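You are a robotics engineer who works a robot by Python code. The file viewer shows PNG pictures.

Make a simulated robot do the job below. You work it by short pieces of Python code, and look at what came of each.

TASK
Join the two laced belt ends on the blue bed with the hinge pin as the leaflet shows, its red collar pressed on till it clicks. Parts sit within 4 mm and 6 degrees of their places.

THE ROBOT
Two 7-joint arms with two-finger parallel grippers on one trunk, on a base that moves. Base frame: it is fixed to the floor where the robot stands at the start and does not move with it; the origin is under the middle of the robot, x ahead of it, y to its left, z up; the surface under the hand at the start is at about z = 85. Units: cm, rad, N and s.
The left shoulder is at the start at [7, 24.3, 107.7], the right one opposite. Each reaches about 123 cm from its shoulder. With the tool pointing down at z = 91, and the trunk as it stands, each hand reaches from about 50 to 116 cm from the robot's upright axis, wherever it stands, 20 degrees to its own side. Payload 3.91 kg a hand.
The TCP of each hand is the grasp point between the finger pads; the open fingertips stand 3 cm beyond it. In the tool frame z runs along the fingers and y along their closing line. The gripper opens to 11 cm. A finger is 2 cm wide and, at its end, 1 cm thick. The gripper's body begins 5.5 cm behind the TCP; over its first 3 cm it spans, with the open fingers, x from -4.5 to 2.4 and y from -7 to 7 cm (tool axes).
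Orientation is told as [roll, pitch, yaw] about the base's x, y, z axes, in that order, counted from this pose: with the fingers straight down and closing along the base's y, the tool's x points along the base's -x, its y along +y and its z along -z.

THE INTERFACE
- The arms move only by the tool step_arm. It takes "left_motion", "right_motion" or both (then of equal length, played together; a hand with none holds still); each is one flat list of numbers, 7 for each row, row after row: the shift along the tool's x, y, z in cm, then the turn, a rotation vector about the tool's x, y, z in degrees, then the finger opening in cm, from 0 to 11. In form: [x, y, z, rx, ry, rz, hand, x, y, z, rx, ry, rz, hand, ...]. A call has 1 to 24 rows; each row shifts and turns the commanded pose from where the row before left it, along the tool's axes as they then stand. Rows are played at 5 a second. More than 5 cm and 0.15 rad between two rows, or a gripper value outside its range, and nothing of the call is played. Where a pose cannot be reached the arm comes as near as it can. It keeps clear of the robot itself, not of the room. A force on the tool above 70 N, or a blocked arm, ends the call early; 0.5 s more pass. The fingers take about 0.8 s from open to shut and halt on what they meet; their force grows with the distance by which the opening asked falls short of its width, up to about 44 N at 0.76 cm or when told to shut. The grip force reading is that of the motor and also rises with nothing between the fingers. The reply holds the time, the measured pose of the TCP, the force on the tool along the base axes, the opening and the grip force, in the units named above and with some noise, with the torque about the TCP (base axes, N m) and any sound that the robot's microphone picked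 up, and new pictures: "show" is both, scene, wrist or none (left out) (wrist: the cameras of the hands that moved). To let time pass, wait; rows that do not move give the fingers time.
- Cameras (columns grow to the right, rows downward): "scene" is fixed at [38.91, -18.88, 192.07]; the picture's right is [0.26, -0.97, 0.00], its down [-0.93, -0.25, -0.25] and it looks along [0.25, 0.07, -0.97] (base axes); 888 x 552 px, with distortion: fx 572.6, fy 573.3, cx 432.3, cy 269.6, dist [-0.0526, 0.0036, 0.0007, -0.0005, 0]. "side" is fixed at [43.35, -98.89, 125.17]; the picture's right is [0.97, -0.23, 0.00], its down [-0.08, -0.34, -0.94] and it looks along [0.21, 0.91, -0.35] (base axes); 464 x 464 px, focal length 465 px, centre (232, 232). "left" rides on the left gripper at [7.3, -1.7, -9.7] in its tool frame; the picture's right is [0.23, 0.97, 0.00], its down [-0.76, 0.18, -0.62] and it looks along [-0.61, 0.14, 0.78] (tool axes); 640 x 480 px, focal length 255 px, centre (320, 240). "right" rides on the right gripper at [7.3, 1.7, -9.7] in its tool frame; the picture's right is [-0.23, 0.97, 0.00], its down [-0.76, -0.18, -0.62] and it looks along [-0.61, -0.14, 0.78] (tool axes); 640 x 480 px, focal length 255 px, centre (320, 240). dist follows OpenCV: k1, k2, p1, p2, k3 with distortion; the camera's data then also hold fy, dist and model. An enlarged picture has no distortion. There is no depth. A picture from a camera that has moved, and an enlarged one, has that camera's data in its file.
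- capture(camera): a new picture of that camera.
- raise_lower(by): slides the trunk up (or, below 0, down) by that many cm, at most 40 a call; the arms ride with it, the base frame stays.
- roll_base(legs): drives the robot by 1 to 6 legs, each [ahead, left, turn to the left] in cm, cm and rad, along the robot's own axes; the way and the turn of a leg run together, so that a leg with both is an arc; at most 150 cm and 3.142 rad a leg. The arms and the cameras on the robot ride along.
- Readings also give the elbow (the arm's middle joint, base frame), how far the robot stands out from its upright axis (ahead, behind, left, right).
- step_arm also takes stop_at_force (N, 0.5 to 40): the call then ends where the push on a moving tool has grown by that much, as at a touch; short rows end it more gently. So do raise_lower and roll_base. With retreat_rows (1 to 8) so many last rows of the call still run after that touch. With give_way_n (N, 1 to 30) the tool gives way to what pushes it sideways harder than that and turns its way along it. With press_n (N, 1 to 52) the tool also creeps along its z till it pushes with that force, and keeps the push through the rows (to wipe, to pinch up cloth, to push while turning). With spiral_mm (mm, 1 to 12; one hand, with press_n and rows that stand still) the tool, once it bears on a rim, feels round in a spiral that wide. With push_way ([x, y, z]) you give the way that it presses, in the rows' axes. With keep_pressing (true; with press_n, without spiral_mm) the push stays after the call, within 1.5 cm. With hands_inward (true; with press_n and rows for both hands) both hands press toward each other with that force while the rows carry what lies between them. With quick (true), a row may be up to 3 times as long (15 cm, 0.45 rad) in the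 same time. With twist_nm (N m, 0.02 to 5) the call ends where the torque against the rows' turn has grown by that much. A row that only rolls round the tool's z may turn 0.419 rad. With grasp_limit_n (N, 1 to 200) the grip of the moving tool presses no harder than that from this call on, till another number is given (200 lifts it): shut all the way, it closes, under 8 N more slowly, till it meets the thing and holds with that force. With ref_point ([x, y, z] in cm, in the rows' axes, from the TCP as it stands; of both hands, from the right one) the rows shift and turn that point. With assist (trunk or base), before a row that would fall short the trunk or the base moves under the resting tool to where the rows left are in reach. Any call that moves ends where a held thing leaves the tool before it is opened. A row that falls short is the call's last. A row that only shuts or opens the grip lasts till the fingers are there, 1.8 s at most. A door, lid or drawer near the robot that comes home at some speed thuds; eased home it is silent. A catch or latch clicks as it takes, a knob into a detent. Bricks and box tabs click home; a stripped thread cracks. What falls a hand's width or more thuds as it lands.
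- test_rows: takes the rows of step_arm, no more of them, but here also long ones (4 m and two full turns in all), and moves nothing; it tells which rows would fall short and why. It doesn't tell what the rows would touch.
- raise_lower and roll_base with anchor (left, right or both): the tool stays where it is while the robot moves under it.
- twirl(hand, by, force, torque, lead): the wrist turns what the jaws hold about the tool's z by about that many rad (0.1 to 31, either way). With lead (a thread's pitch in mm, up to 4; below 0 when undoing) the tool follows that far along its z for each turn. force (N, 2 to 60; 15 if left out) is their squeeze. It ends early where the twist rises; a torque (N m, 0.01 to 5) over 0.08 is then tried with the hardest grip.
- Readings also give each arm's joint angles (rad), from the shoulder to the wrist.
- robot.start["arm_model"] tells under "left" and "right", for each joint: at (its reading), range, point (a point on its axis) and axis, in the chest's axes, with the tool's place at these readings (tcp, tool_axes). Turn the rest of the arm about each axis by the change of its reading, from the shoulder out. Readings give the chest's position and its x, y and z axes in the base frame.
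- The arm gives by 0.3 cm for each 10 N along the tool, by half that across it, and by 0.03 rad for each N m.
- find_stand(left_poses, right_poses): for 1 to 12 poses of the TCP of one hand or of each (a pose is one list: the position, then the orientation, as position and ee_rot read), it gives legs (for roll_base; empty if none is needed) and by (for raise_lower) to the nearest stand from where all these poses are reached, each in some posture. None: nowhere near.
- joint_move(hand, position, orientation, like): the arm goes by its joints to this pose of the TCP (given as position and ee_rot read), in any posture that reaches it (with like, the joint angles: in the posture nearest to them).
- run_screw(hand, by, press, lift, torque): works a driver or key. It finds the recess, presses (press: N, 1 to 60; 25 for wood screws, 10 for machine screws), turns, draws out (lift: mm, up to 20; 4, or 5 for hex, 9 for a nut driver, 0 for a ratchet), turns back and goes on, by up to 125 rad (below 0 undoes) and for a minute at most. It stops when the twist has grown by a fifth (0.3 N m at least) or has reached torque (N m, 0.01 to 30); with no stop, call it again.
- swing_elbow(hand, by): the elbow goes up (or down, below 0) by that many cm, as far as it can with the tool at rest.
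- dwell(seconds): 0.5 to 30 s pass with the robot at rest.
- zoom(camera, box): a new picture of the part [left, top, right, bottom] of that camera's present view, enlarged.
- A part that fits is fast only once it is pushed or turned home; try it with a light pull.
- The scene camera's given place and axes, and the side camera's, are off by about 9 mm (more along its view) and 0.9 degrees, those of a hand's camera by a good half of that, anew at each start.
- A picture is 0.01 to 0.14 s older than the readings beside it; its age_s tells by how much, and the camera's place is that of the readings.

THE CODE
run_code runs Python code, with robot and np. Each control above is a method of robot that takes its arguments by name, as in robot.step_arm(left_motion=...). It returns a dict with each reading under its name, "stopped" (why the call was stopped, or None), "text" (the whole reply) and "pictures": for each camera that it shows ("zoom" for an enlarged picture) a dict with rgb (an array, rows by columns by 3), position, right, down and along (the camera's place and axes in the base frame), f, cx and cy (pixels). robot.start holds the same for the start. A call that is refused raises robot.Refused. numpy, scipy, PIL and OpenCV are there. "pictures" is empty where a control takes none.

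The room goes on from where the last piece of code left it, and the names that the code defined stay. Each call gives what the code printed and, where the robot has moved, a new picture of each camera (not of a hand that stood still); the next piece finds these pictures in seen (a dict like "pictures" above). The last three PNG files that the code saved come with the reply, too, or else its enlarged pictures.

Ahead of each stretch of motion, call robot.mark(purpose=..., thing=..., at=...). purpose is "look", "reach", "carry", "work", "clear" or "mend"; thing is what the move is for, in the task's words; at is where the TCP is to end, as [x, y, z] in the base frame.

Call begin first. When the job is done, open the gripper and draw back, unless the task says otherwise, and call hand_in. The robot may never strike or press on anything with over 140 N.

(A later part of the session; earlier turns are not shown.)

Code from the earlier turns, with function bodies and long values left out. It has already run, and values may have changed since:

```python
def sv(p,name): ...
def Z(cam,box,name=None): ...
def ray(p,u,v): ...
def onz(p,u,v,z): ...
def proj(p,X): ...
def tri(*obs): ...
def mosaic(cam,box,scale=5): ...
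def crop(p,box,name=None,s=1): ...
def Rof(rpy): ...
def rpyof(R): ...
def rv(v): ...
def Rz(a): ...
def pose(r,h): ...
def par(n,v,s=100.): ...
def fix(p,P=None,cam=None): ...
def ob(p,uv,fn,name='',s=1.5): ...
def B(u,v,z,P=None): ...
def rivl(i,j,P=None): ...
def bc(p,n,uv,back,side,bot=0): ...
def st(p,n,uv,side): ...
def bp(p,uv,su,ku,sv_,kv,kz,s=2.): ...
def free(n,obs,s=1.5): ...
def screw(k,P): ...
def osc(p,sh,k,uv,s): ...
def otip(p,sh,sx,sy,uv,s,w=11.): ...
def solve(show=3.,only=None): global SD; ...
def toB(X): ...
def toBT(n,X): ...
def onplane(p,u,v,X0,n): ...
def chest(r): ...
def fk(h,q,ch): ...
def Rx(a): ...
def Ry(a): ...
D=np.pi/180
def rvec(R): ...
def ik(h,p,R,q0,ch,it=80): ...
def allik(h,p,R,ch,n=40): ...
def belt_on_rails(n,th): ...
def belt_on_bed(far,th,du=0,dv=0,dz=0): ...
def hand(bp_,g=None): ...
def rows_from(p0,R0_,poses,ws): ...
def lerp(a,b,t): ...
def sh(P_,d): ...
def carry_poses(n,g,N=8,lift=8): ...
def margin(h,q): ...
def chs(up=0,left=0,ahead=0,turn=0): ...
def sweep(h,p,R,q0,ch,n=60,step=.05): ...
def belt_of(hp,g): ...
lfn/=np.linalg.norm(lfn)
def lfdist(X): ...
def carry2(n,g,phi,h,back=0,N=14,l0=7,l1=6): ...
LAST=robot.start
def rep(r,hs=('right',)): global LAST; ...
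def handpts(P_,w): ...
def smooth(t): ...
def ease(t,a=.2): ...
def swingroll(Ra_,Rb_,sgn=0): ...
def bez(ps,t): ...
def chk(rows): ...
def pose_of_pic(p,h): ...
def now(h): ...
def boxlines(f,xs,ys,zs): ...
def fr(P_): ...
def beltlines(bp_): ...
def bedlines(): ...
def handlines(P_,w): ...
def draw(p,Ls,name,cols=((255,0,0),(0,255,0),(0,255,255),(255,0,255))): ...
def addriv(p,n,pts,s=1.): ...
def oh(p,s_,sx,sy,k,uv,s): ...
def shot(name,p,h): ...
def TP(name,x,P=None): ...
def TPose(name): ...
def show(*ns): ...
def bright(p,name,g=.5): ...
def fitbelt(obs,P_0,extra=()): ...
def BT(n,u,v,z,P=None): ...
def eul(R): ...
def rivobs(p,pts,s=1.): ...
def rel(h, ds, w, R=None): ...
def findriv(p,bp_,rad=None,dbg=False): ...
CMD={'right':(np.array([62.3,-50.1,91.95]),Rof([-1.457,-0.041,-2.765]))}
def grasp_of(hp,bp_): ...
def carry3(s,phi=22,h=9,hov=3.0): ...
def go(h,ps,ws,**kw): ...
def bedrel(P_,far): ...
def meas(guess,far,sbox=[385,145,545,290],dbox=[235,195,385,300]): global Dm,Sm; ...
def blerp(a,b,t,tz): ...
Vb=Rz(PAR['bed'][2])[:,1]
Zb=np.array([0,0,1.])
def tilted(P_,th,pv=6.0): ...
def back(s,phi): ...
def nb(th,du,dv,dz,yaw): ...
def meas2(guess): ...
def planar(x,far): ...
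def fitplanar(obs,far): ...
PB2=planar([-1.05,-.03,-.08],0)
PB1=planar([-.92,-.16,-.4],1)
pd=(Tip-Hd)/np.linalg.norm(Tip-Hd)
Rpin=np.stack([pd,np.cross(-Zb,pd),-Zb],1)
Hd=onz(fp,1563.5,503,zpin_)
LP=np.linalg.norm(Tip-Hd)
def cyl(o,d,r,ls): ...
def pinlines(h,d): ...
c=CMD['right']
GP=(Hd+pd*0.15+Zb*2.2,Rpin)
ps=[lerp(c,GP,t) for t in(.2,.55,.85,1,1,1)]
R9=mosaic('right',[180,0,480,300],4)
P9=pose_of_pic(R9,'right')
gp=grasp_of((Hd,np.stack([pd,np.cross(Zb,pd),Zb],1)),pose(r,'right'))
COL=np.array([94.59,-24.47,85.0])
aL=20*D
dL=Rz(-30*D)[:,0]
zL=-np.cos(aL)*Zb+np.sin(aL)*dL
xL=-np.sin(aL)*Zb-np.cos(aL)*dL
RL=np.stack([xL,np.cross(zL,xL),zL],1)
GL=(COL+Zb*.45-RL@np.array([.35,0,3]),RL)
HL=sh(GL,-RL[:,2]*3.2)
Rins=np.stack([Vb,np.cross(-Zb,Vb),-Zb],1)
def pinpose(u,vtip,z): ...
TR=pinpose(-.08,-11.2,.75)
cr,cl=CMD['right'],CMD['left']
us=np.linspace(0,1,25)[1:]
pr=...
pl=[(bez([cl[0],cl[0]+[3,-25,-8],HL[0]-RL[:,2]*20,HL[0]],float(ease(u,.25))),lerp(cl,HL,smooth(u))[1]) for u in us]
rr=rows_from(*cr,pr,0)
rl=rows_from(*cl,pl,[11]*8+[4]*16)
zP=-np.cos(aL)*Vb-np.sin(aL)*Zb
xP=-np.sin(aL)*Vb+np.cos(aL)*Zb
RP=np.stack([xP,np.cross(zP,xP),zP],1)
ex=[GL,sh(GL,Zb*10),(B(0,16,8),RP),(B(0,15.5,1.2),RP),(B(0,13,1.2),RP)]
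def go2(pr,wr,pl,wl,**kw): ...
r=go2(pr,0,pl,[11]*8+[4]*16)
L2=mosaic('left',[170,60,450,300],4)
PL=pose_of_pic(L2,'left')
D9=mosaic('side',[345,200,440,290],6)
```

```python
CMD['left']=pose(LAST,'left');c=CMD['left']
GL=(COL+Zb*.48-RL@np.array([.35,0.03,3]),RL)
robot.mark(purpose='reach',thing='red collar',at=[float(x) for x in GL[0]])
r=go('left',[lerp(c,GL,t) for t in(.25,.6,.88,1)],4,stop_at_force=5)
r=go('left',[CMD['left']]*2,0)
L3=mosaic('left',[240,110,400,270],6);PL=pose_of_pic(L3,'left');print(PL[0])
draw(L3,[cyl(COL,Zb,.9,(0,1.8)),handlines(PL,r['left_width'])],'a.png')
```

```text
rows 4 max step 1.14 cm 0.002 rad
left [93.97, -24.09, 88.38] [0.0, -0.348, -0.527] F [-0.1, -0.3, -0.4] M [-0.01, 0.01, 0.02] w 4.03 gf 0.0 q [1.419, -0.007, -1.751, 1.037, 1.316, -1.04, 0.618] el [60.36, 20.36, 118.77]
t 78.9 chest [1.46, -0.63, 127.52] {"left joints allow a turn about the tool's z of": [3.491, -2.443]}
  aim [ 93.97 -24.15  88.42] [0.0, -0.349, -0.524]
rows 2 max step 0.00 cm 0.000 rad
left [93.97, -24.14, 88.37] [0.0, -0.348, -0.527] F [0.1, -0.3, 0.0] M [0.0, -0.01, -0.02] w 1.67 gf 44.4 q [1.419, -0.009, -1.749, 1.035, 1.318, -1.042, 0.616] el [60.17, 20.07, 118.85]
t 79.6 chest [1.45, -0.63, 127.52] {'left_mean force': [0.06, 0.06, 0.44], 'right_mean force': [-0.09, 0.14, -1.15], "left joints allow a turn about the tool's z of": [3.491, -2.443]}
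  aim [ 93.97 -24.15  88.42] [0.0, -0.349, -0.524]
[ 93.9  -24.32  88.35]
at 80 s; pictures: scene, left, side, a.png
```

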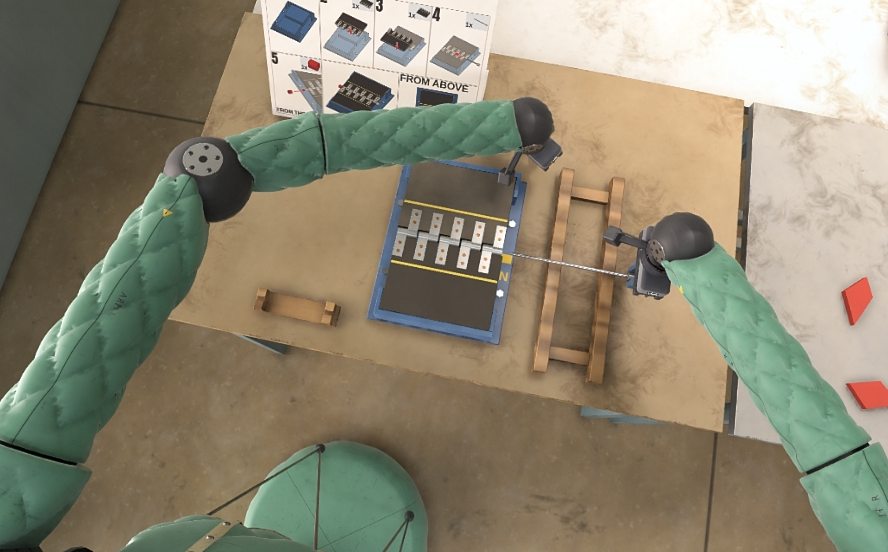

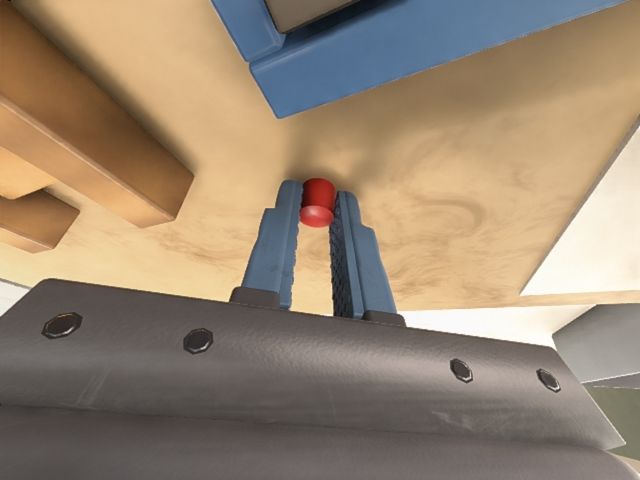

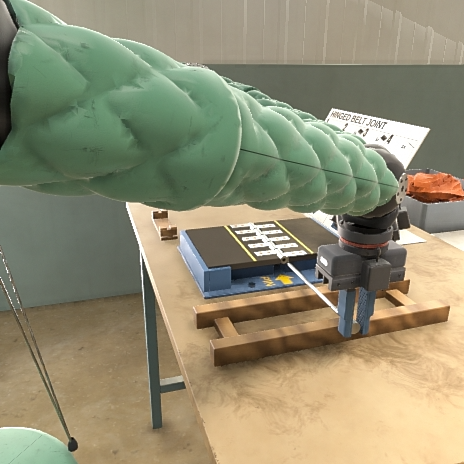

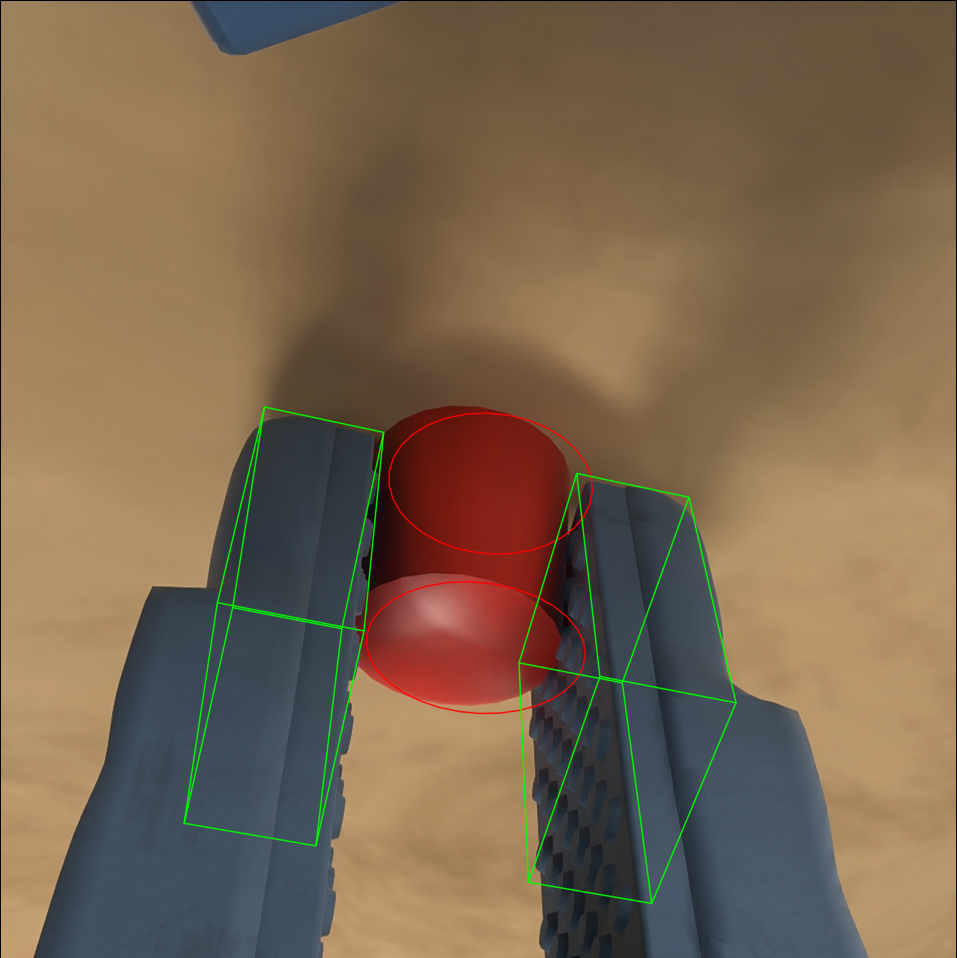

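```python
PLr=pose(LAST,'left');cm=PLr[1].T@(COL-PLr[0]);cm[1]=0;cax=PLr[1].T@(-Zb);print(cm,cax)
def colpose(u,v,z,R=None):
    R=RP if R is None else R
    return B(u,v,z)-R@cm,R
CMD['left']=PLr;cl=PLr;TL=colpose(-.05,13.6,.62)
m0=fr(cl)(*cm);m1=fr(TL)(*cm)
pl=[]
for u in np.linspace(0,1,21)[1:]:
    R=lerp(cl,TL,float(ease(np.clip((u-.12)/.8,0,1),.2)))[1];m=bez([m0,m0+Zb*14,m0+[-16,2,13],m1+[3,-4,8],m1+[0,2,7],m1],float(ease(u,.2)));pl.append((m-R@cm,R))
    print(toB(m).round(1),'leaf %.1f'%lfdist(np.vstack([handpts(pl[-1],1.7),fr(pl[-1])(0,0,-19)-5.5*lfn])),'zmin %.1f'%handpts(pl[-1],1.7)[:,2].min())
t=robot.test_rows(left_motion=rows_from(*cl,pl+[colpose(0,10,.6)],0))['text'];print(t);chk(rows_from(*cl,pl,0))
```

```text
[0.49 0.   3.41] [0.34 0.   0.94]
[ 22.9 -12.9  85.5] leaf 10.3 zmin 85.7
[ 22.7 -12.9  87. ] leaf 11.2 zmin 87.2
[ 22.2 -12.7  89.2] leaf 12.8 zmin 89.4
[ 20.9 -12.2  91.7] leaf 15.3 zmin 91.8
[ 18.9 -11.2  93.8] leaf 13.3 zmin 93.8
[16.6 -9.7 95.2] leaf 9.6 zmin 95.1
[14.1 -7.7 96.2] leaf 11.7 zmin 96.0
[11.7 -5.3 96.8] leaf 12.8 zmin 96.4
[ 9.4 -2.6 97.1] leaf 14.2 zmin 96.3
[ 7.3  0.3 97.1] leaf 15.3 zmin 96.1
[ 5.5  3.2 97. ] leaf 16.1 zmin 95.7
[ 4.   6.1 96.6] leaf 16.7 zmin 95.2
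[ 2.7  8.6 96.1] leaf 17.3 zmin 94.5
[ 1.7 10.8 95.3] leaf 17.2 zmin 93.7
[ 0.9 12.5 94.4] leaf 17.0 zmin 92.8
[ 0.4 13.5 93.1] leaf 16.8 zmin 91.6
[ 0.1 13.9 91.8] leaf 16.5 zmin 90.4
[-0.  13.8 90.6] leaf 16.1 zmin 89.1
[-0.  13.7 89.8] leaf 15.8 zmin 88.4
[-0.  13.6 89.6] leaf 15.7 zmin 88.1
every row is in reach
rows 20 max step 3.76 cm 0.193 rad
at 80 s; pictures: scene, side
```

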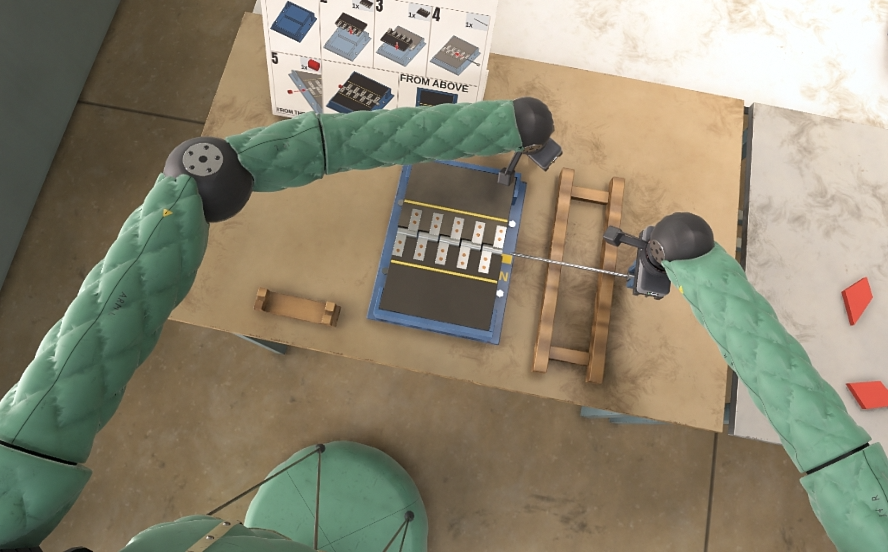

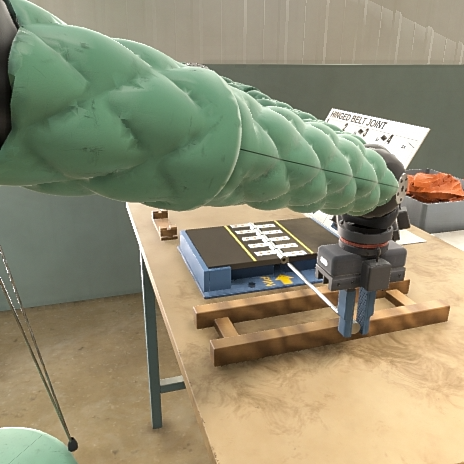

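```python
pl=[]
for u in np.linspace(0,1,25)[1:]:
    R=lerp(cl,TL,float(ease(np.clip((u-.09)/.86,0,1),.17)))[1];m=bez([m0,m0+Zb*14,m0+[-16,2,13],m1+[3,-4,8],m1+[0,2,7],m1],float(ease(u,.2)));pl.append((m-R@cm,R))
print(min(lfdist(np.vstack([handpts(p,1.7),fr(p)(0,0,-19)-5.5*lfn])) for p in pl))
robot.mark(purpose='carry',thing='red collar',at=[float(x) for x in TL[0]])
r=go('left',pl,0);rep(r,('right',))
def pinview():
    global Sq,Dq
    Sq=mosaic('scene',[470,215,650,300],6);Dq=mosaic('side',[265,240,375,345],6)
    P_=pose(LAST,'right');h=fr(P_)(-.27,0,2.05);d=P_[1][:,0]
    return h,d
h,d=pinview();print(toB(h),toB(h+d*LP))
Sq2=crop(Sq,[60,130,460,370],'a.png',4);Dq2=crop(Dq,[40,40,280,280],'b.png',5)
draw(Sq,[pinlines(h,d)],'c.png')
```

```text
8.955296961608912
rows 24 max step 3.12 cm 0.144 rad
left [69.64, 3.82, 90.12] [-0.012, 1.224, 1.622] F [0.3, 0.6, -0.2] M [-0.03, 0.01, -0.03] w 1.67 gf 44.2 q [0.906, 0.831, -1.309, 1.868, 2.145, -0.541, 1.951] el [38.03, 61.91, 104.26]
t 85.1 chest [1.13, -0.24, 127.66] {"left joints allow a turn about the tool's z of": [5.061, -1.571]}
  aim [69.71  3.78 90.28] [0.0, 1.222, 1.637]
right [73.2, -47.46, 91.72] [-0.001, 0.0, -1.502] F [-0.4, 0.6, -1.4] M [-0.08, -0.02, 0.0] w 1.64 gf 44.5 q [1.529, 1.168, -1.824, 1.787, -1.66, 1.286, -1.002] el [31.79, -72.69, 125.72]
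t 85.1 chest [1.13, -0.24, 127.66] {"left joints allow a turn about the tool's z of": [5.061, -1.571]}
[  0.02 -34.66  89.67] [ -0.03 -11.25  89.67]
at 85 s; pictures: scene, left, side, a.png, b.png, c.png
```

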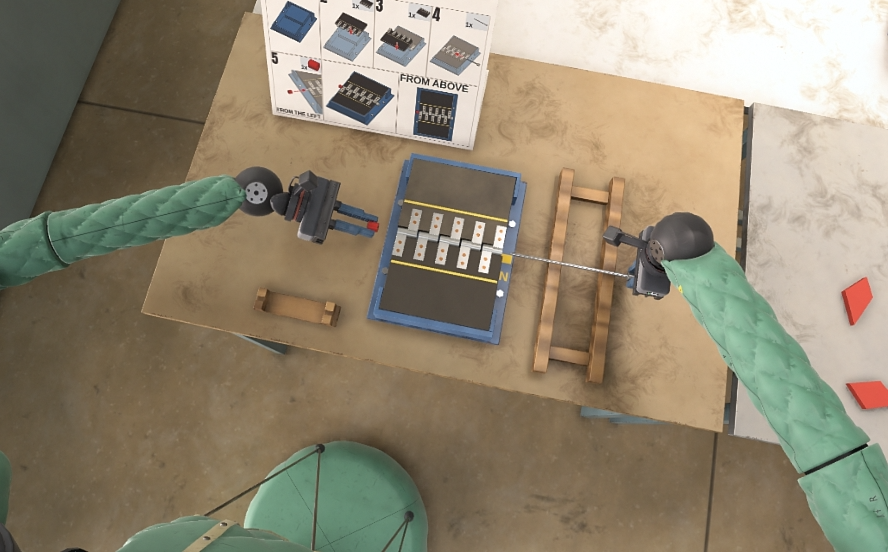

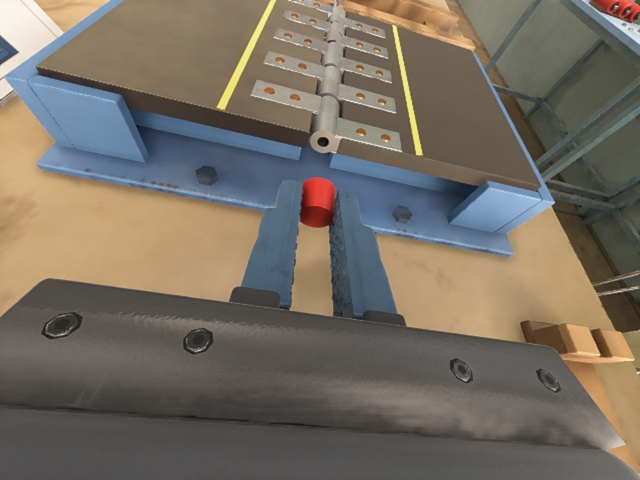

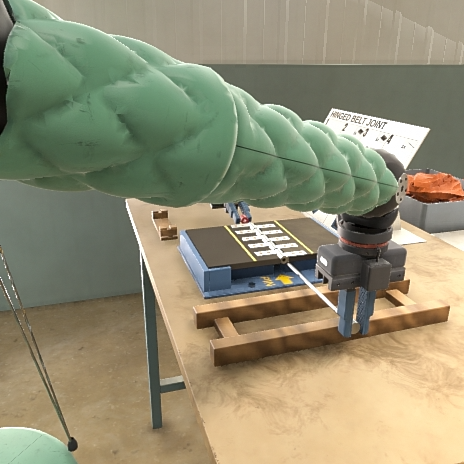

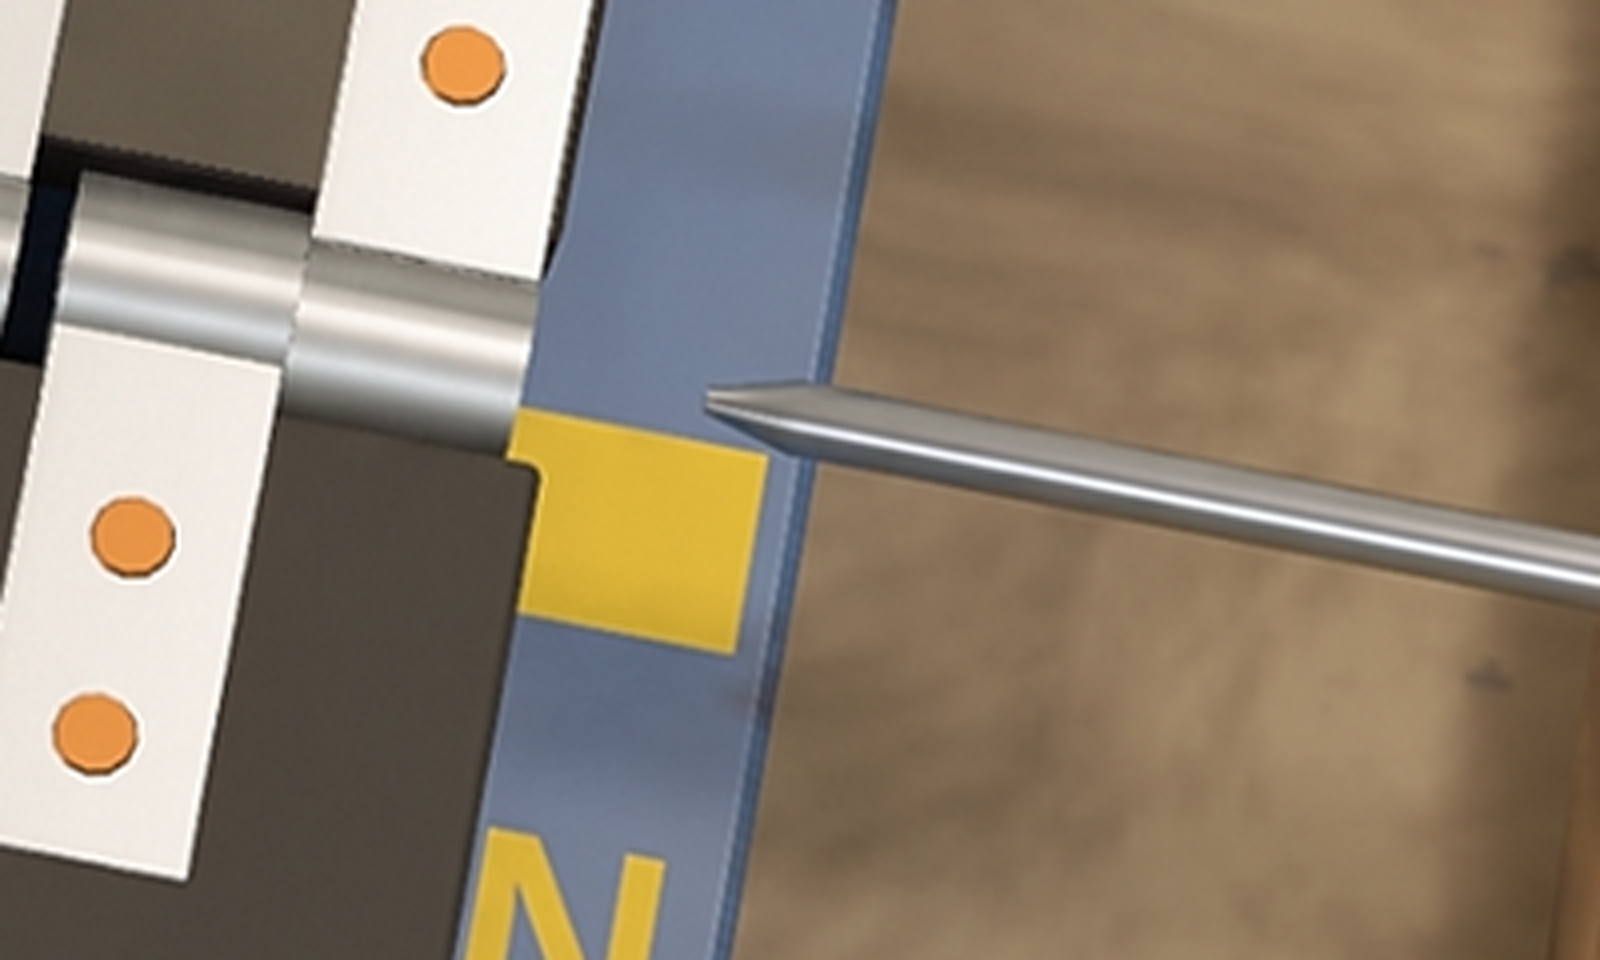

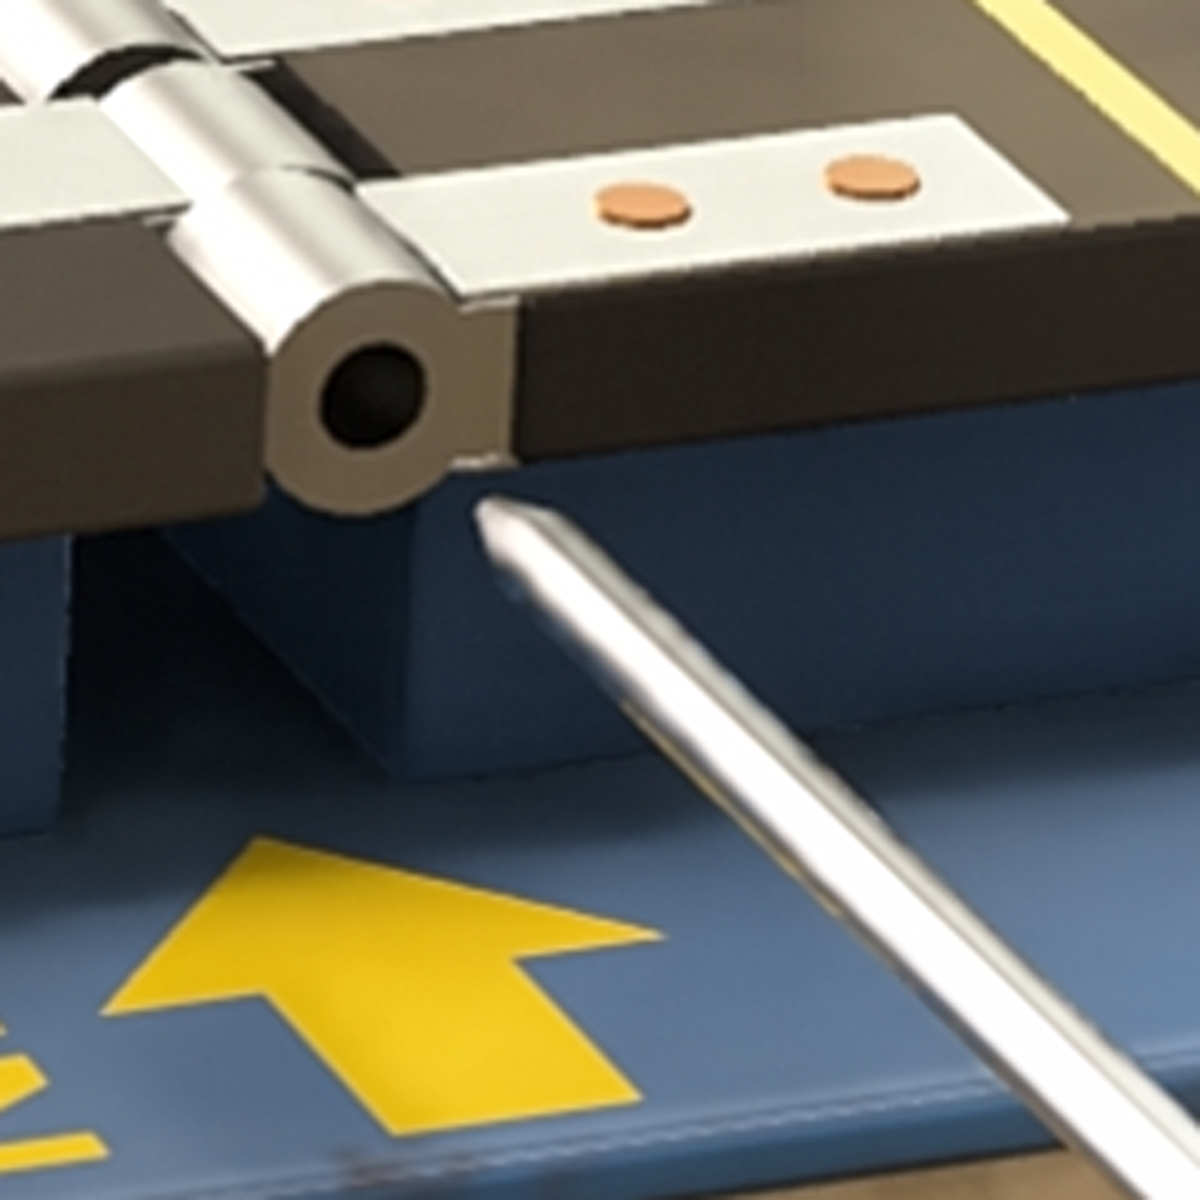

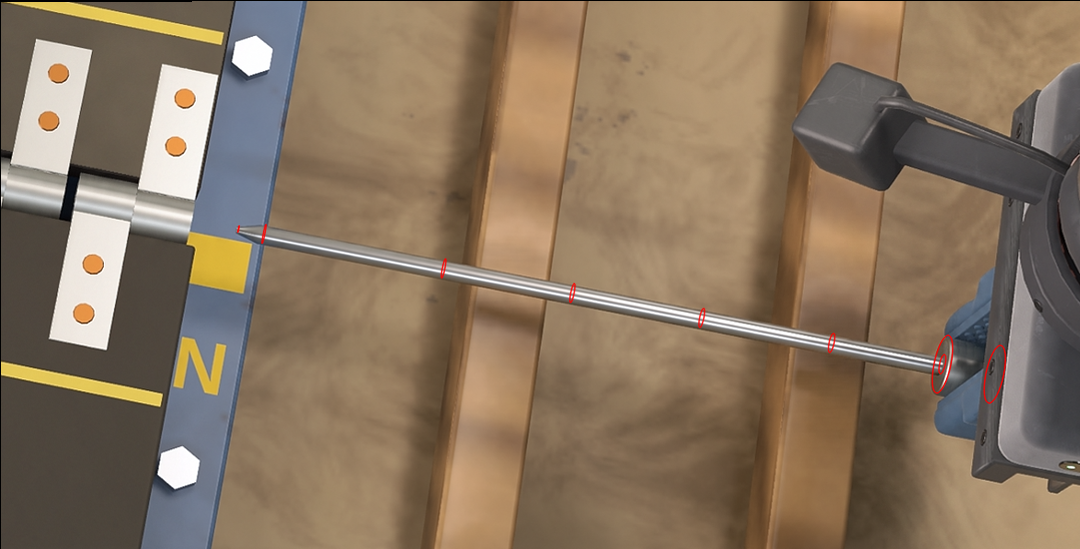

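```python
fs,fd=fix(Sq2),fix(Dq2)
tip,e=tri((fs,706,400),(fd,489,508));hole,e2=tri((fs,526,361),(fd,373,396))
print('tip',toB(tip),e,'hole',toB(hole),e2)
print('bore dia',np.linalg.norm(onplane(fd,319,401,hole,Vb)-onplane(fd,427,391,hole,Vb)))
Sq3=crop(Sq,[820,290,1020,430],'a.png',5);Dq3=crop(Dq,[330,400,600,620],'b.png',4)
Sx=mosaic('scene',[380,190,528,282],6)
for far,P_ in((1,PB1),(0,PB2)): print(fitplanar(rivobs(Sx,findriv(Sx,P_)),far))
```

```text
tip [ -0.02 -11.24  89.43] [0. 0.] hole [-0.11 -9.79 89.6 ] [0.07 0.07]
bore dia 0.7371644118791811
(array([-0.92, -0.16, -0.4 ]), np.float64(0.10136597975715635))
(array([-1.04, -0.03, -0.08]), np.float64(0.0879123495205402))
at 85 s; pictures: a.png, b.png
```

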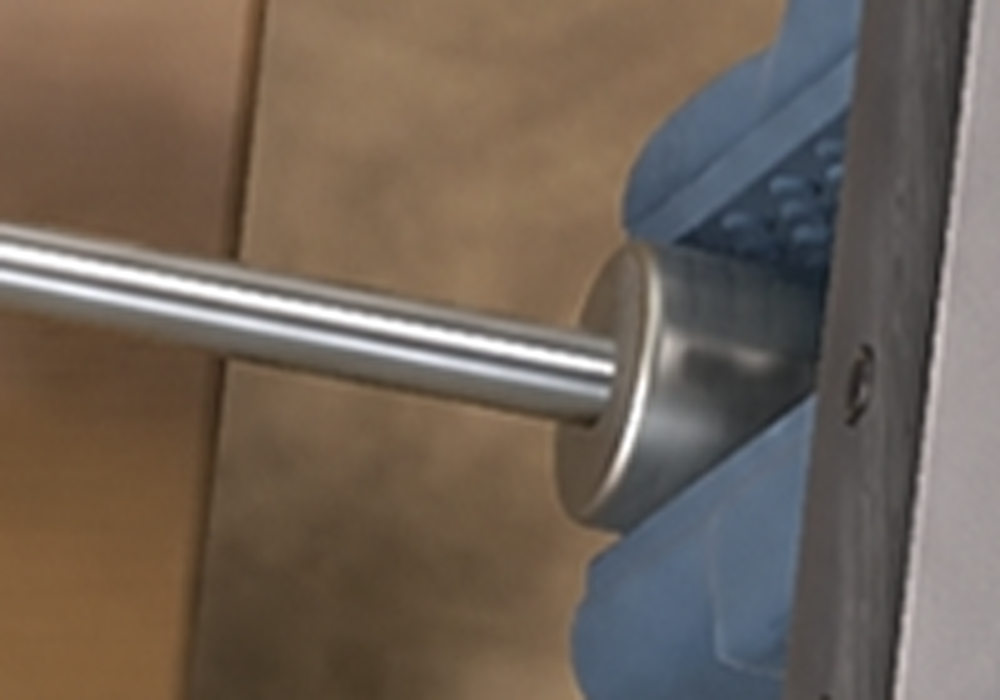

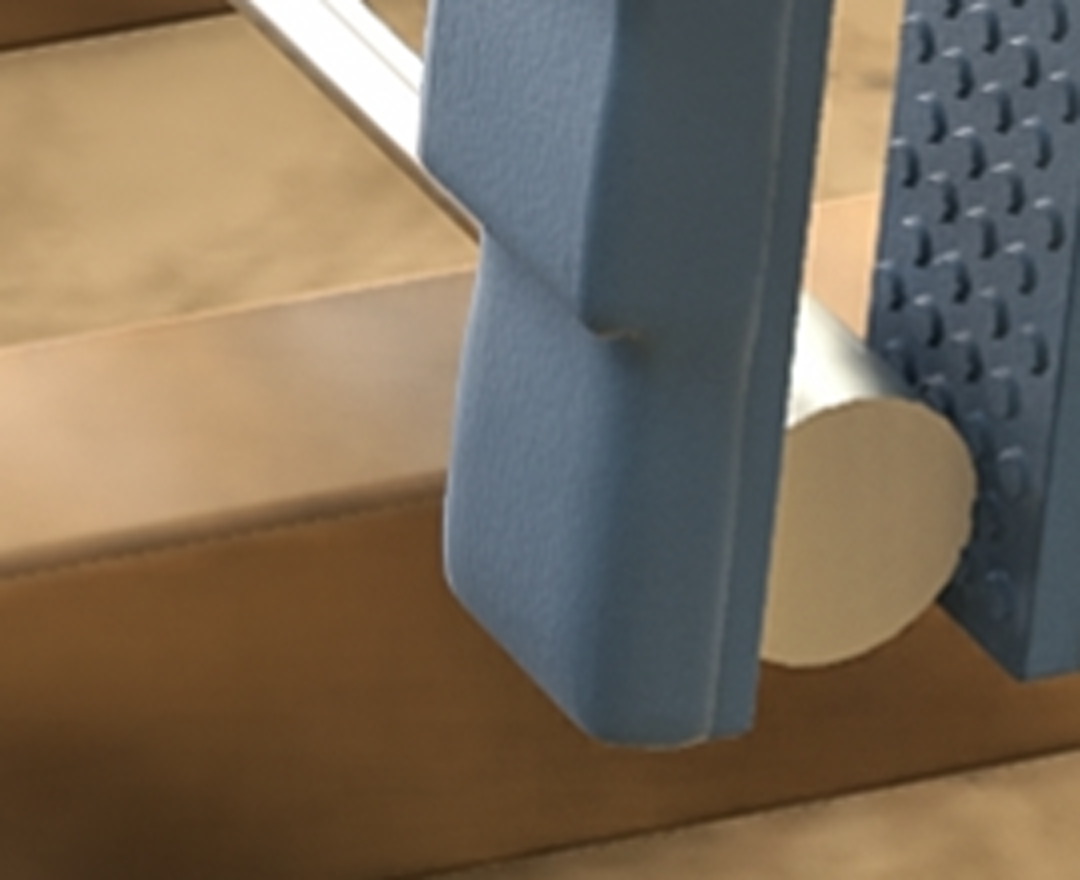

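```python
def axis_pt(fs,uvs,fd,uvd):
    o,d=ray(fd,*uvd);n=np.cross(d,Vb);return onplane(fs,*uvs,o,n)
tip=axis_pt(fs,(706,400),fd,(489,508));hole=axis_pt(fs,(526,361),fd,(373,396));head=axis_pt(fix(Sq3),(607,386),fix(Dq3),(840,532))
print(toB(tip),toB(hole),toB(head))
```

```text
[ -0.01 -11.24  89.43] [ 0.04 -9.82 89.35] [ -0.09 -33.07  89.64]
at 85 s; pictures: none, as the robot has not moved
```

```python
X,e=tri((fs,519,367),(fd,373,396));print(toB(X),e)
for v in(-9.7,-9.74,-9.78): print(toB(onplane(fd,373,396,B(0,v,0),Vb)))
X,e=tri((fs,463,66),(fd,644,203));print('rivet',toB(X),e,toB(fr(PB1)(*rivl(0,0))))
for uv in[(487,503),(489,508),(492,512)]:
    X,e=tri((fs,706,400),(fd,*uv));print('tip',toB(X),e)
for uv in[(384,281),(362,516),(262,405),(500,298),(500,466)]: print(toB(onplane(fd,*uv,B(0,-9.74,0),Vb)))
X=onplane(fix(Dq3),840,532,B(0,-34.66,0),Vb);print('head',toB(X))
```

```text
[-0.13 -9.75 89.58] [0.04 0.04]
[-0.14 -9.7  89.55]
[-0.16 -9.74 89.57]
[-0.18 -9.78 89.59]
rivet [ 2.02 -8.89 90.26] [0.02 0.02] [ 2.03 -8.85 90.26]
tip [ -0.03 -11.23  89.47] [0. 0.]
tip [ -0.02 -11.24  89.43] [0. 0.]
tip [ -0.   -11.24  89.41] [0. 0.]
[-0.12 -9.74 90.35]
[-0.19 -9.74 88.74]
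[-0.92 -9.74 89.6 ]
[ 0.68 -9.74 90.14]
[ 0.74 -9.74 88.97]
head [ -0.07 -34.66  89.62]
at 85 s; pictures: none, as the robot has not moved
```

```python
def Bz(u,v,z): return B(u,v,0)*[1,1,0]+Zb*z
def pinframe(h,t):
    d=(t-h)/np.linalg.norm(t-h);y=np.cross(Zb,d);y/=np.linalg.norm(y);return h,np.stack([d,y,np.cross(d,y)],1)
gpin=grasp_of(CMD['right'],pinframe(Bz(-.08,-34.65,89.63),Bz(-.02,-11.24,89.44)))
def pinat(vtip,du=0,dz=0): return hand(pinframe(Bz(-.09+du,vtip-23.41,89.56+dz),Bz(-.09+du,vtip,89.56+dz)),gpin)
robot.mark(purpose='work',thing='hinge pin',at=[float(x) for x in pinat(12.05)[0]])
r=go('right',[pinat(v) for v in(-10.9,-10.4,-9.9,-9.4,-8.9,-8.4,-7.9,-7.4,-6.9,-6.4,-5.9,-5.4,-5)],0,stop_at_force=10)
h,d=pinview();print(toB(h),toB(h+d*LP));draw(Sq,[pinlines(h,d)],'a.png');draw(Dq,[pinlines(h,d)],'b.png')
```

```text
rows 13 max step 0.50 cm 0.009 rad
right [72.81, -41.35, 91.83] [-0.004, 0.007, -1.496] F [0.6, 0.1, -0.3] M [0.01, 0.02, -0.04] w 1.64 gf 44.3 q [1.527, 1.108, -1.827, 1.84, -1.67, 1.285, -0.899] el [34.3, -71.13, 125.84]
t 88.1 chest [1.17, -0.2, 127.68] {"right joints allow a turn about the tool's z of": [3.84, -2.094]}
  aim [ 72.67 -41.21  91.69] [0.0, 0.008, -1.502]
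[  0.03 -28.52  89.78] [-0.16 -5.12 89.94]
at 88 s; pictures: scene, right, side, a.png, b.png
```

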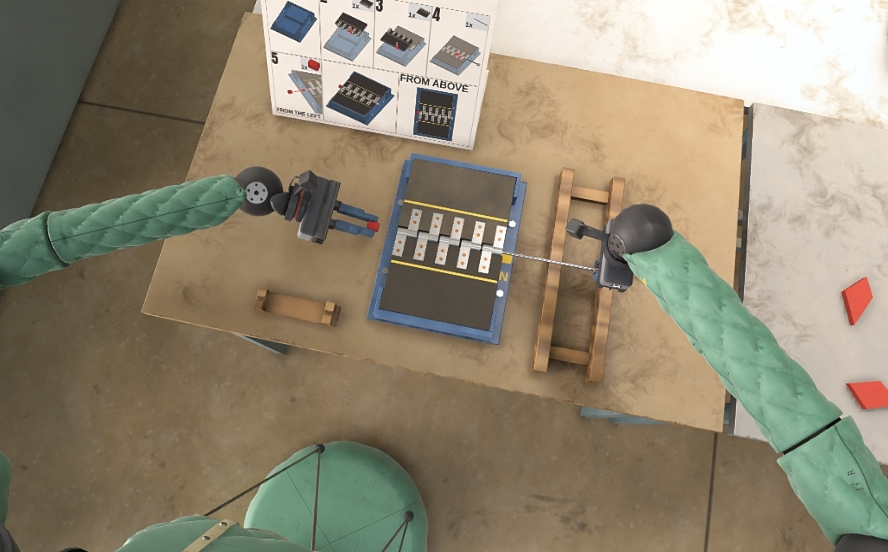

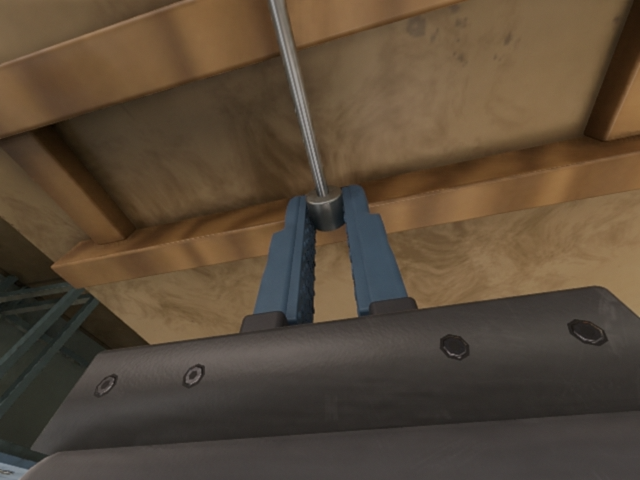

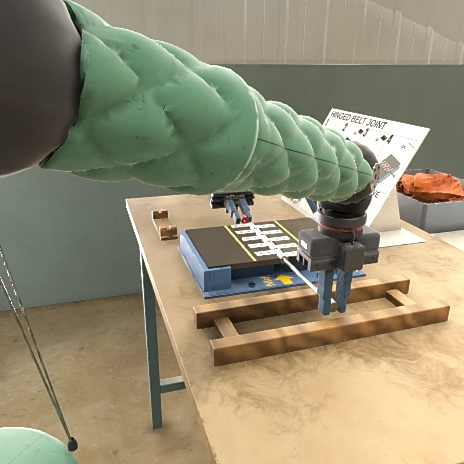

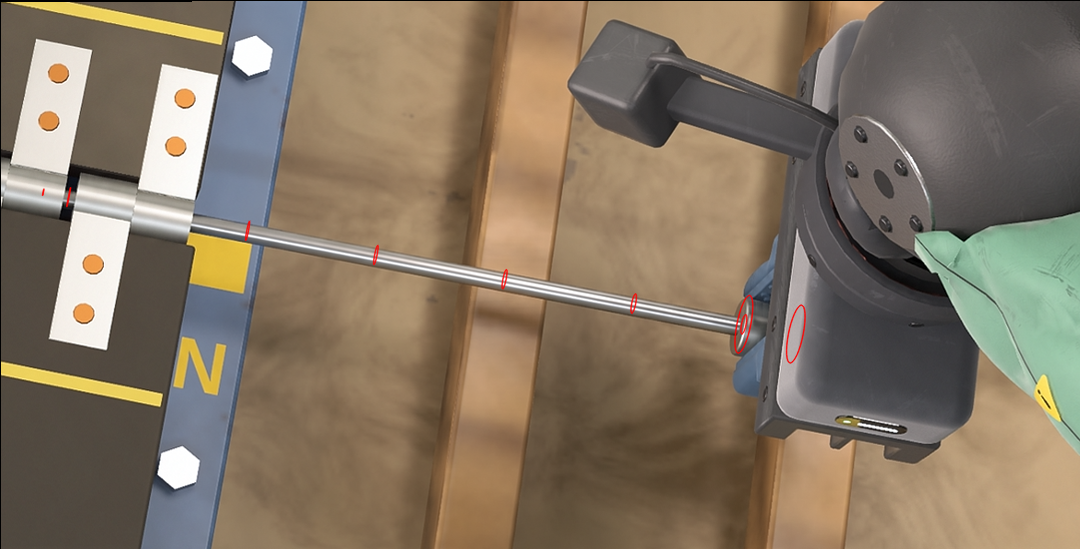

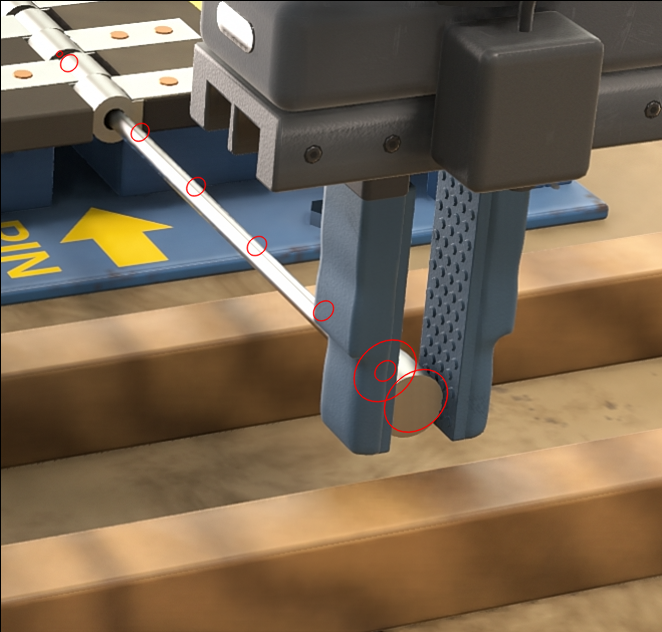

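```python
vs=list(np.arange(-4,11.1,1.0))+[11.5,11.85,12.08]
r=go('right',[pinat(v,0,-.08) for v in vs],0,stop_at_force=14)
P_=pose(LAST,'right');h=fr(P_)(-.27,0,2.05);print(toB(h),toB(h+P_[1][:,0]*LP))
Sk=mosaic('scene',[340,185,488,277],6);Sk2=crop(Sk,[110,170,430,350],'a.png',5)
L4=mosaic('left',[260,100,380,240],6);sv(L4,'b.png')
R10=mosaic('right',[200,0,440,260],4);sv(R10,'c.png')
```

```text
rows 19 max step 1.00 cm 0.000 rad
right [71.64, -24.28, 91.63] [-0.002, 0.007, -1.496] F [-1.1, -3.9, 1.9] M [-0.07, 0.01, 0.03] w 1.64 gf 43.5 q [1.508, 0.895, -1.812, 1.922, -1.712, 1.307, -0.597] el [43.3, -64.31, 124.61]
t 95.5 chest [1.15, -0.07, 127.77] {"right joints allow a turn about the tool's z of": [3.665, -2.269]}
  aim [ 71.53 -24.16  91.61] [0.0, 0.008, -1.502]
[  0.01 -11.41  89.58] [-0.19 11.99 89.74]
at 96 s; pictures: scene, right, side, a.png, b.png, c.png
```

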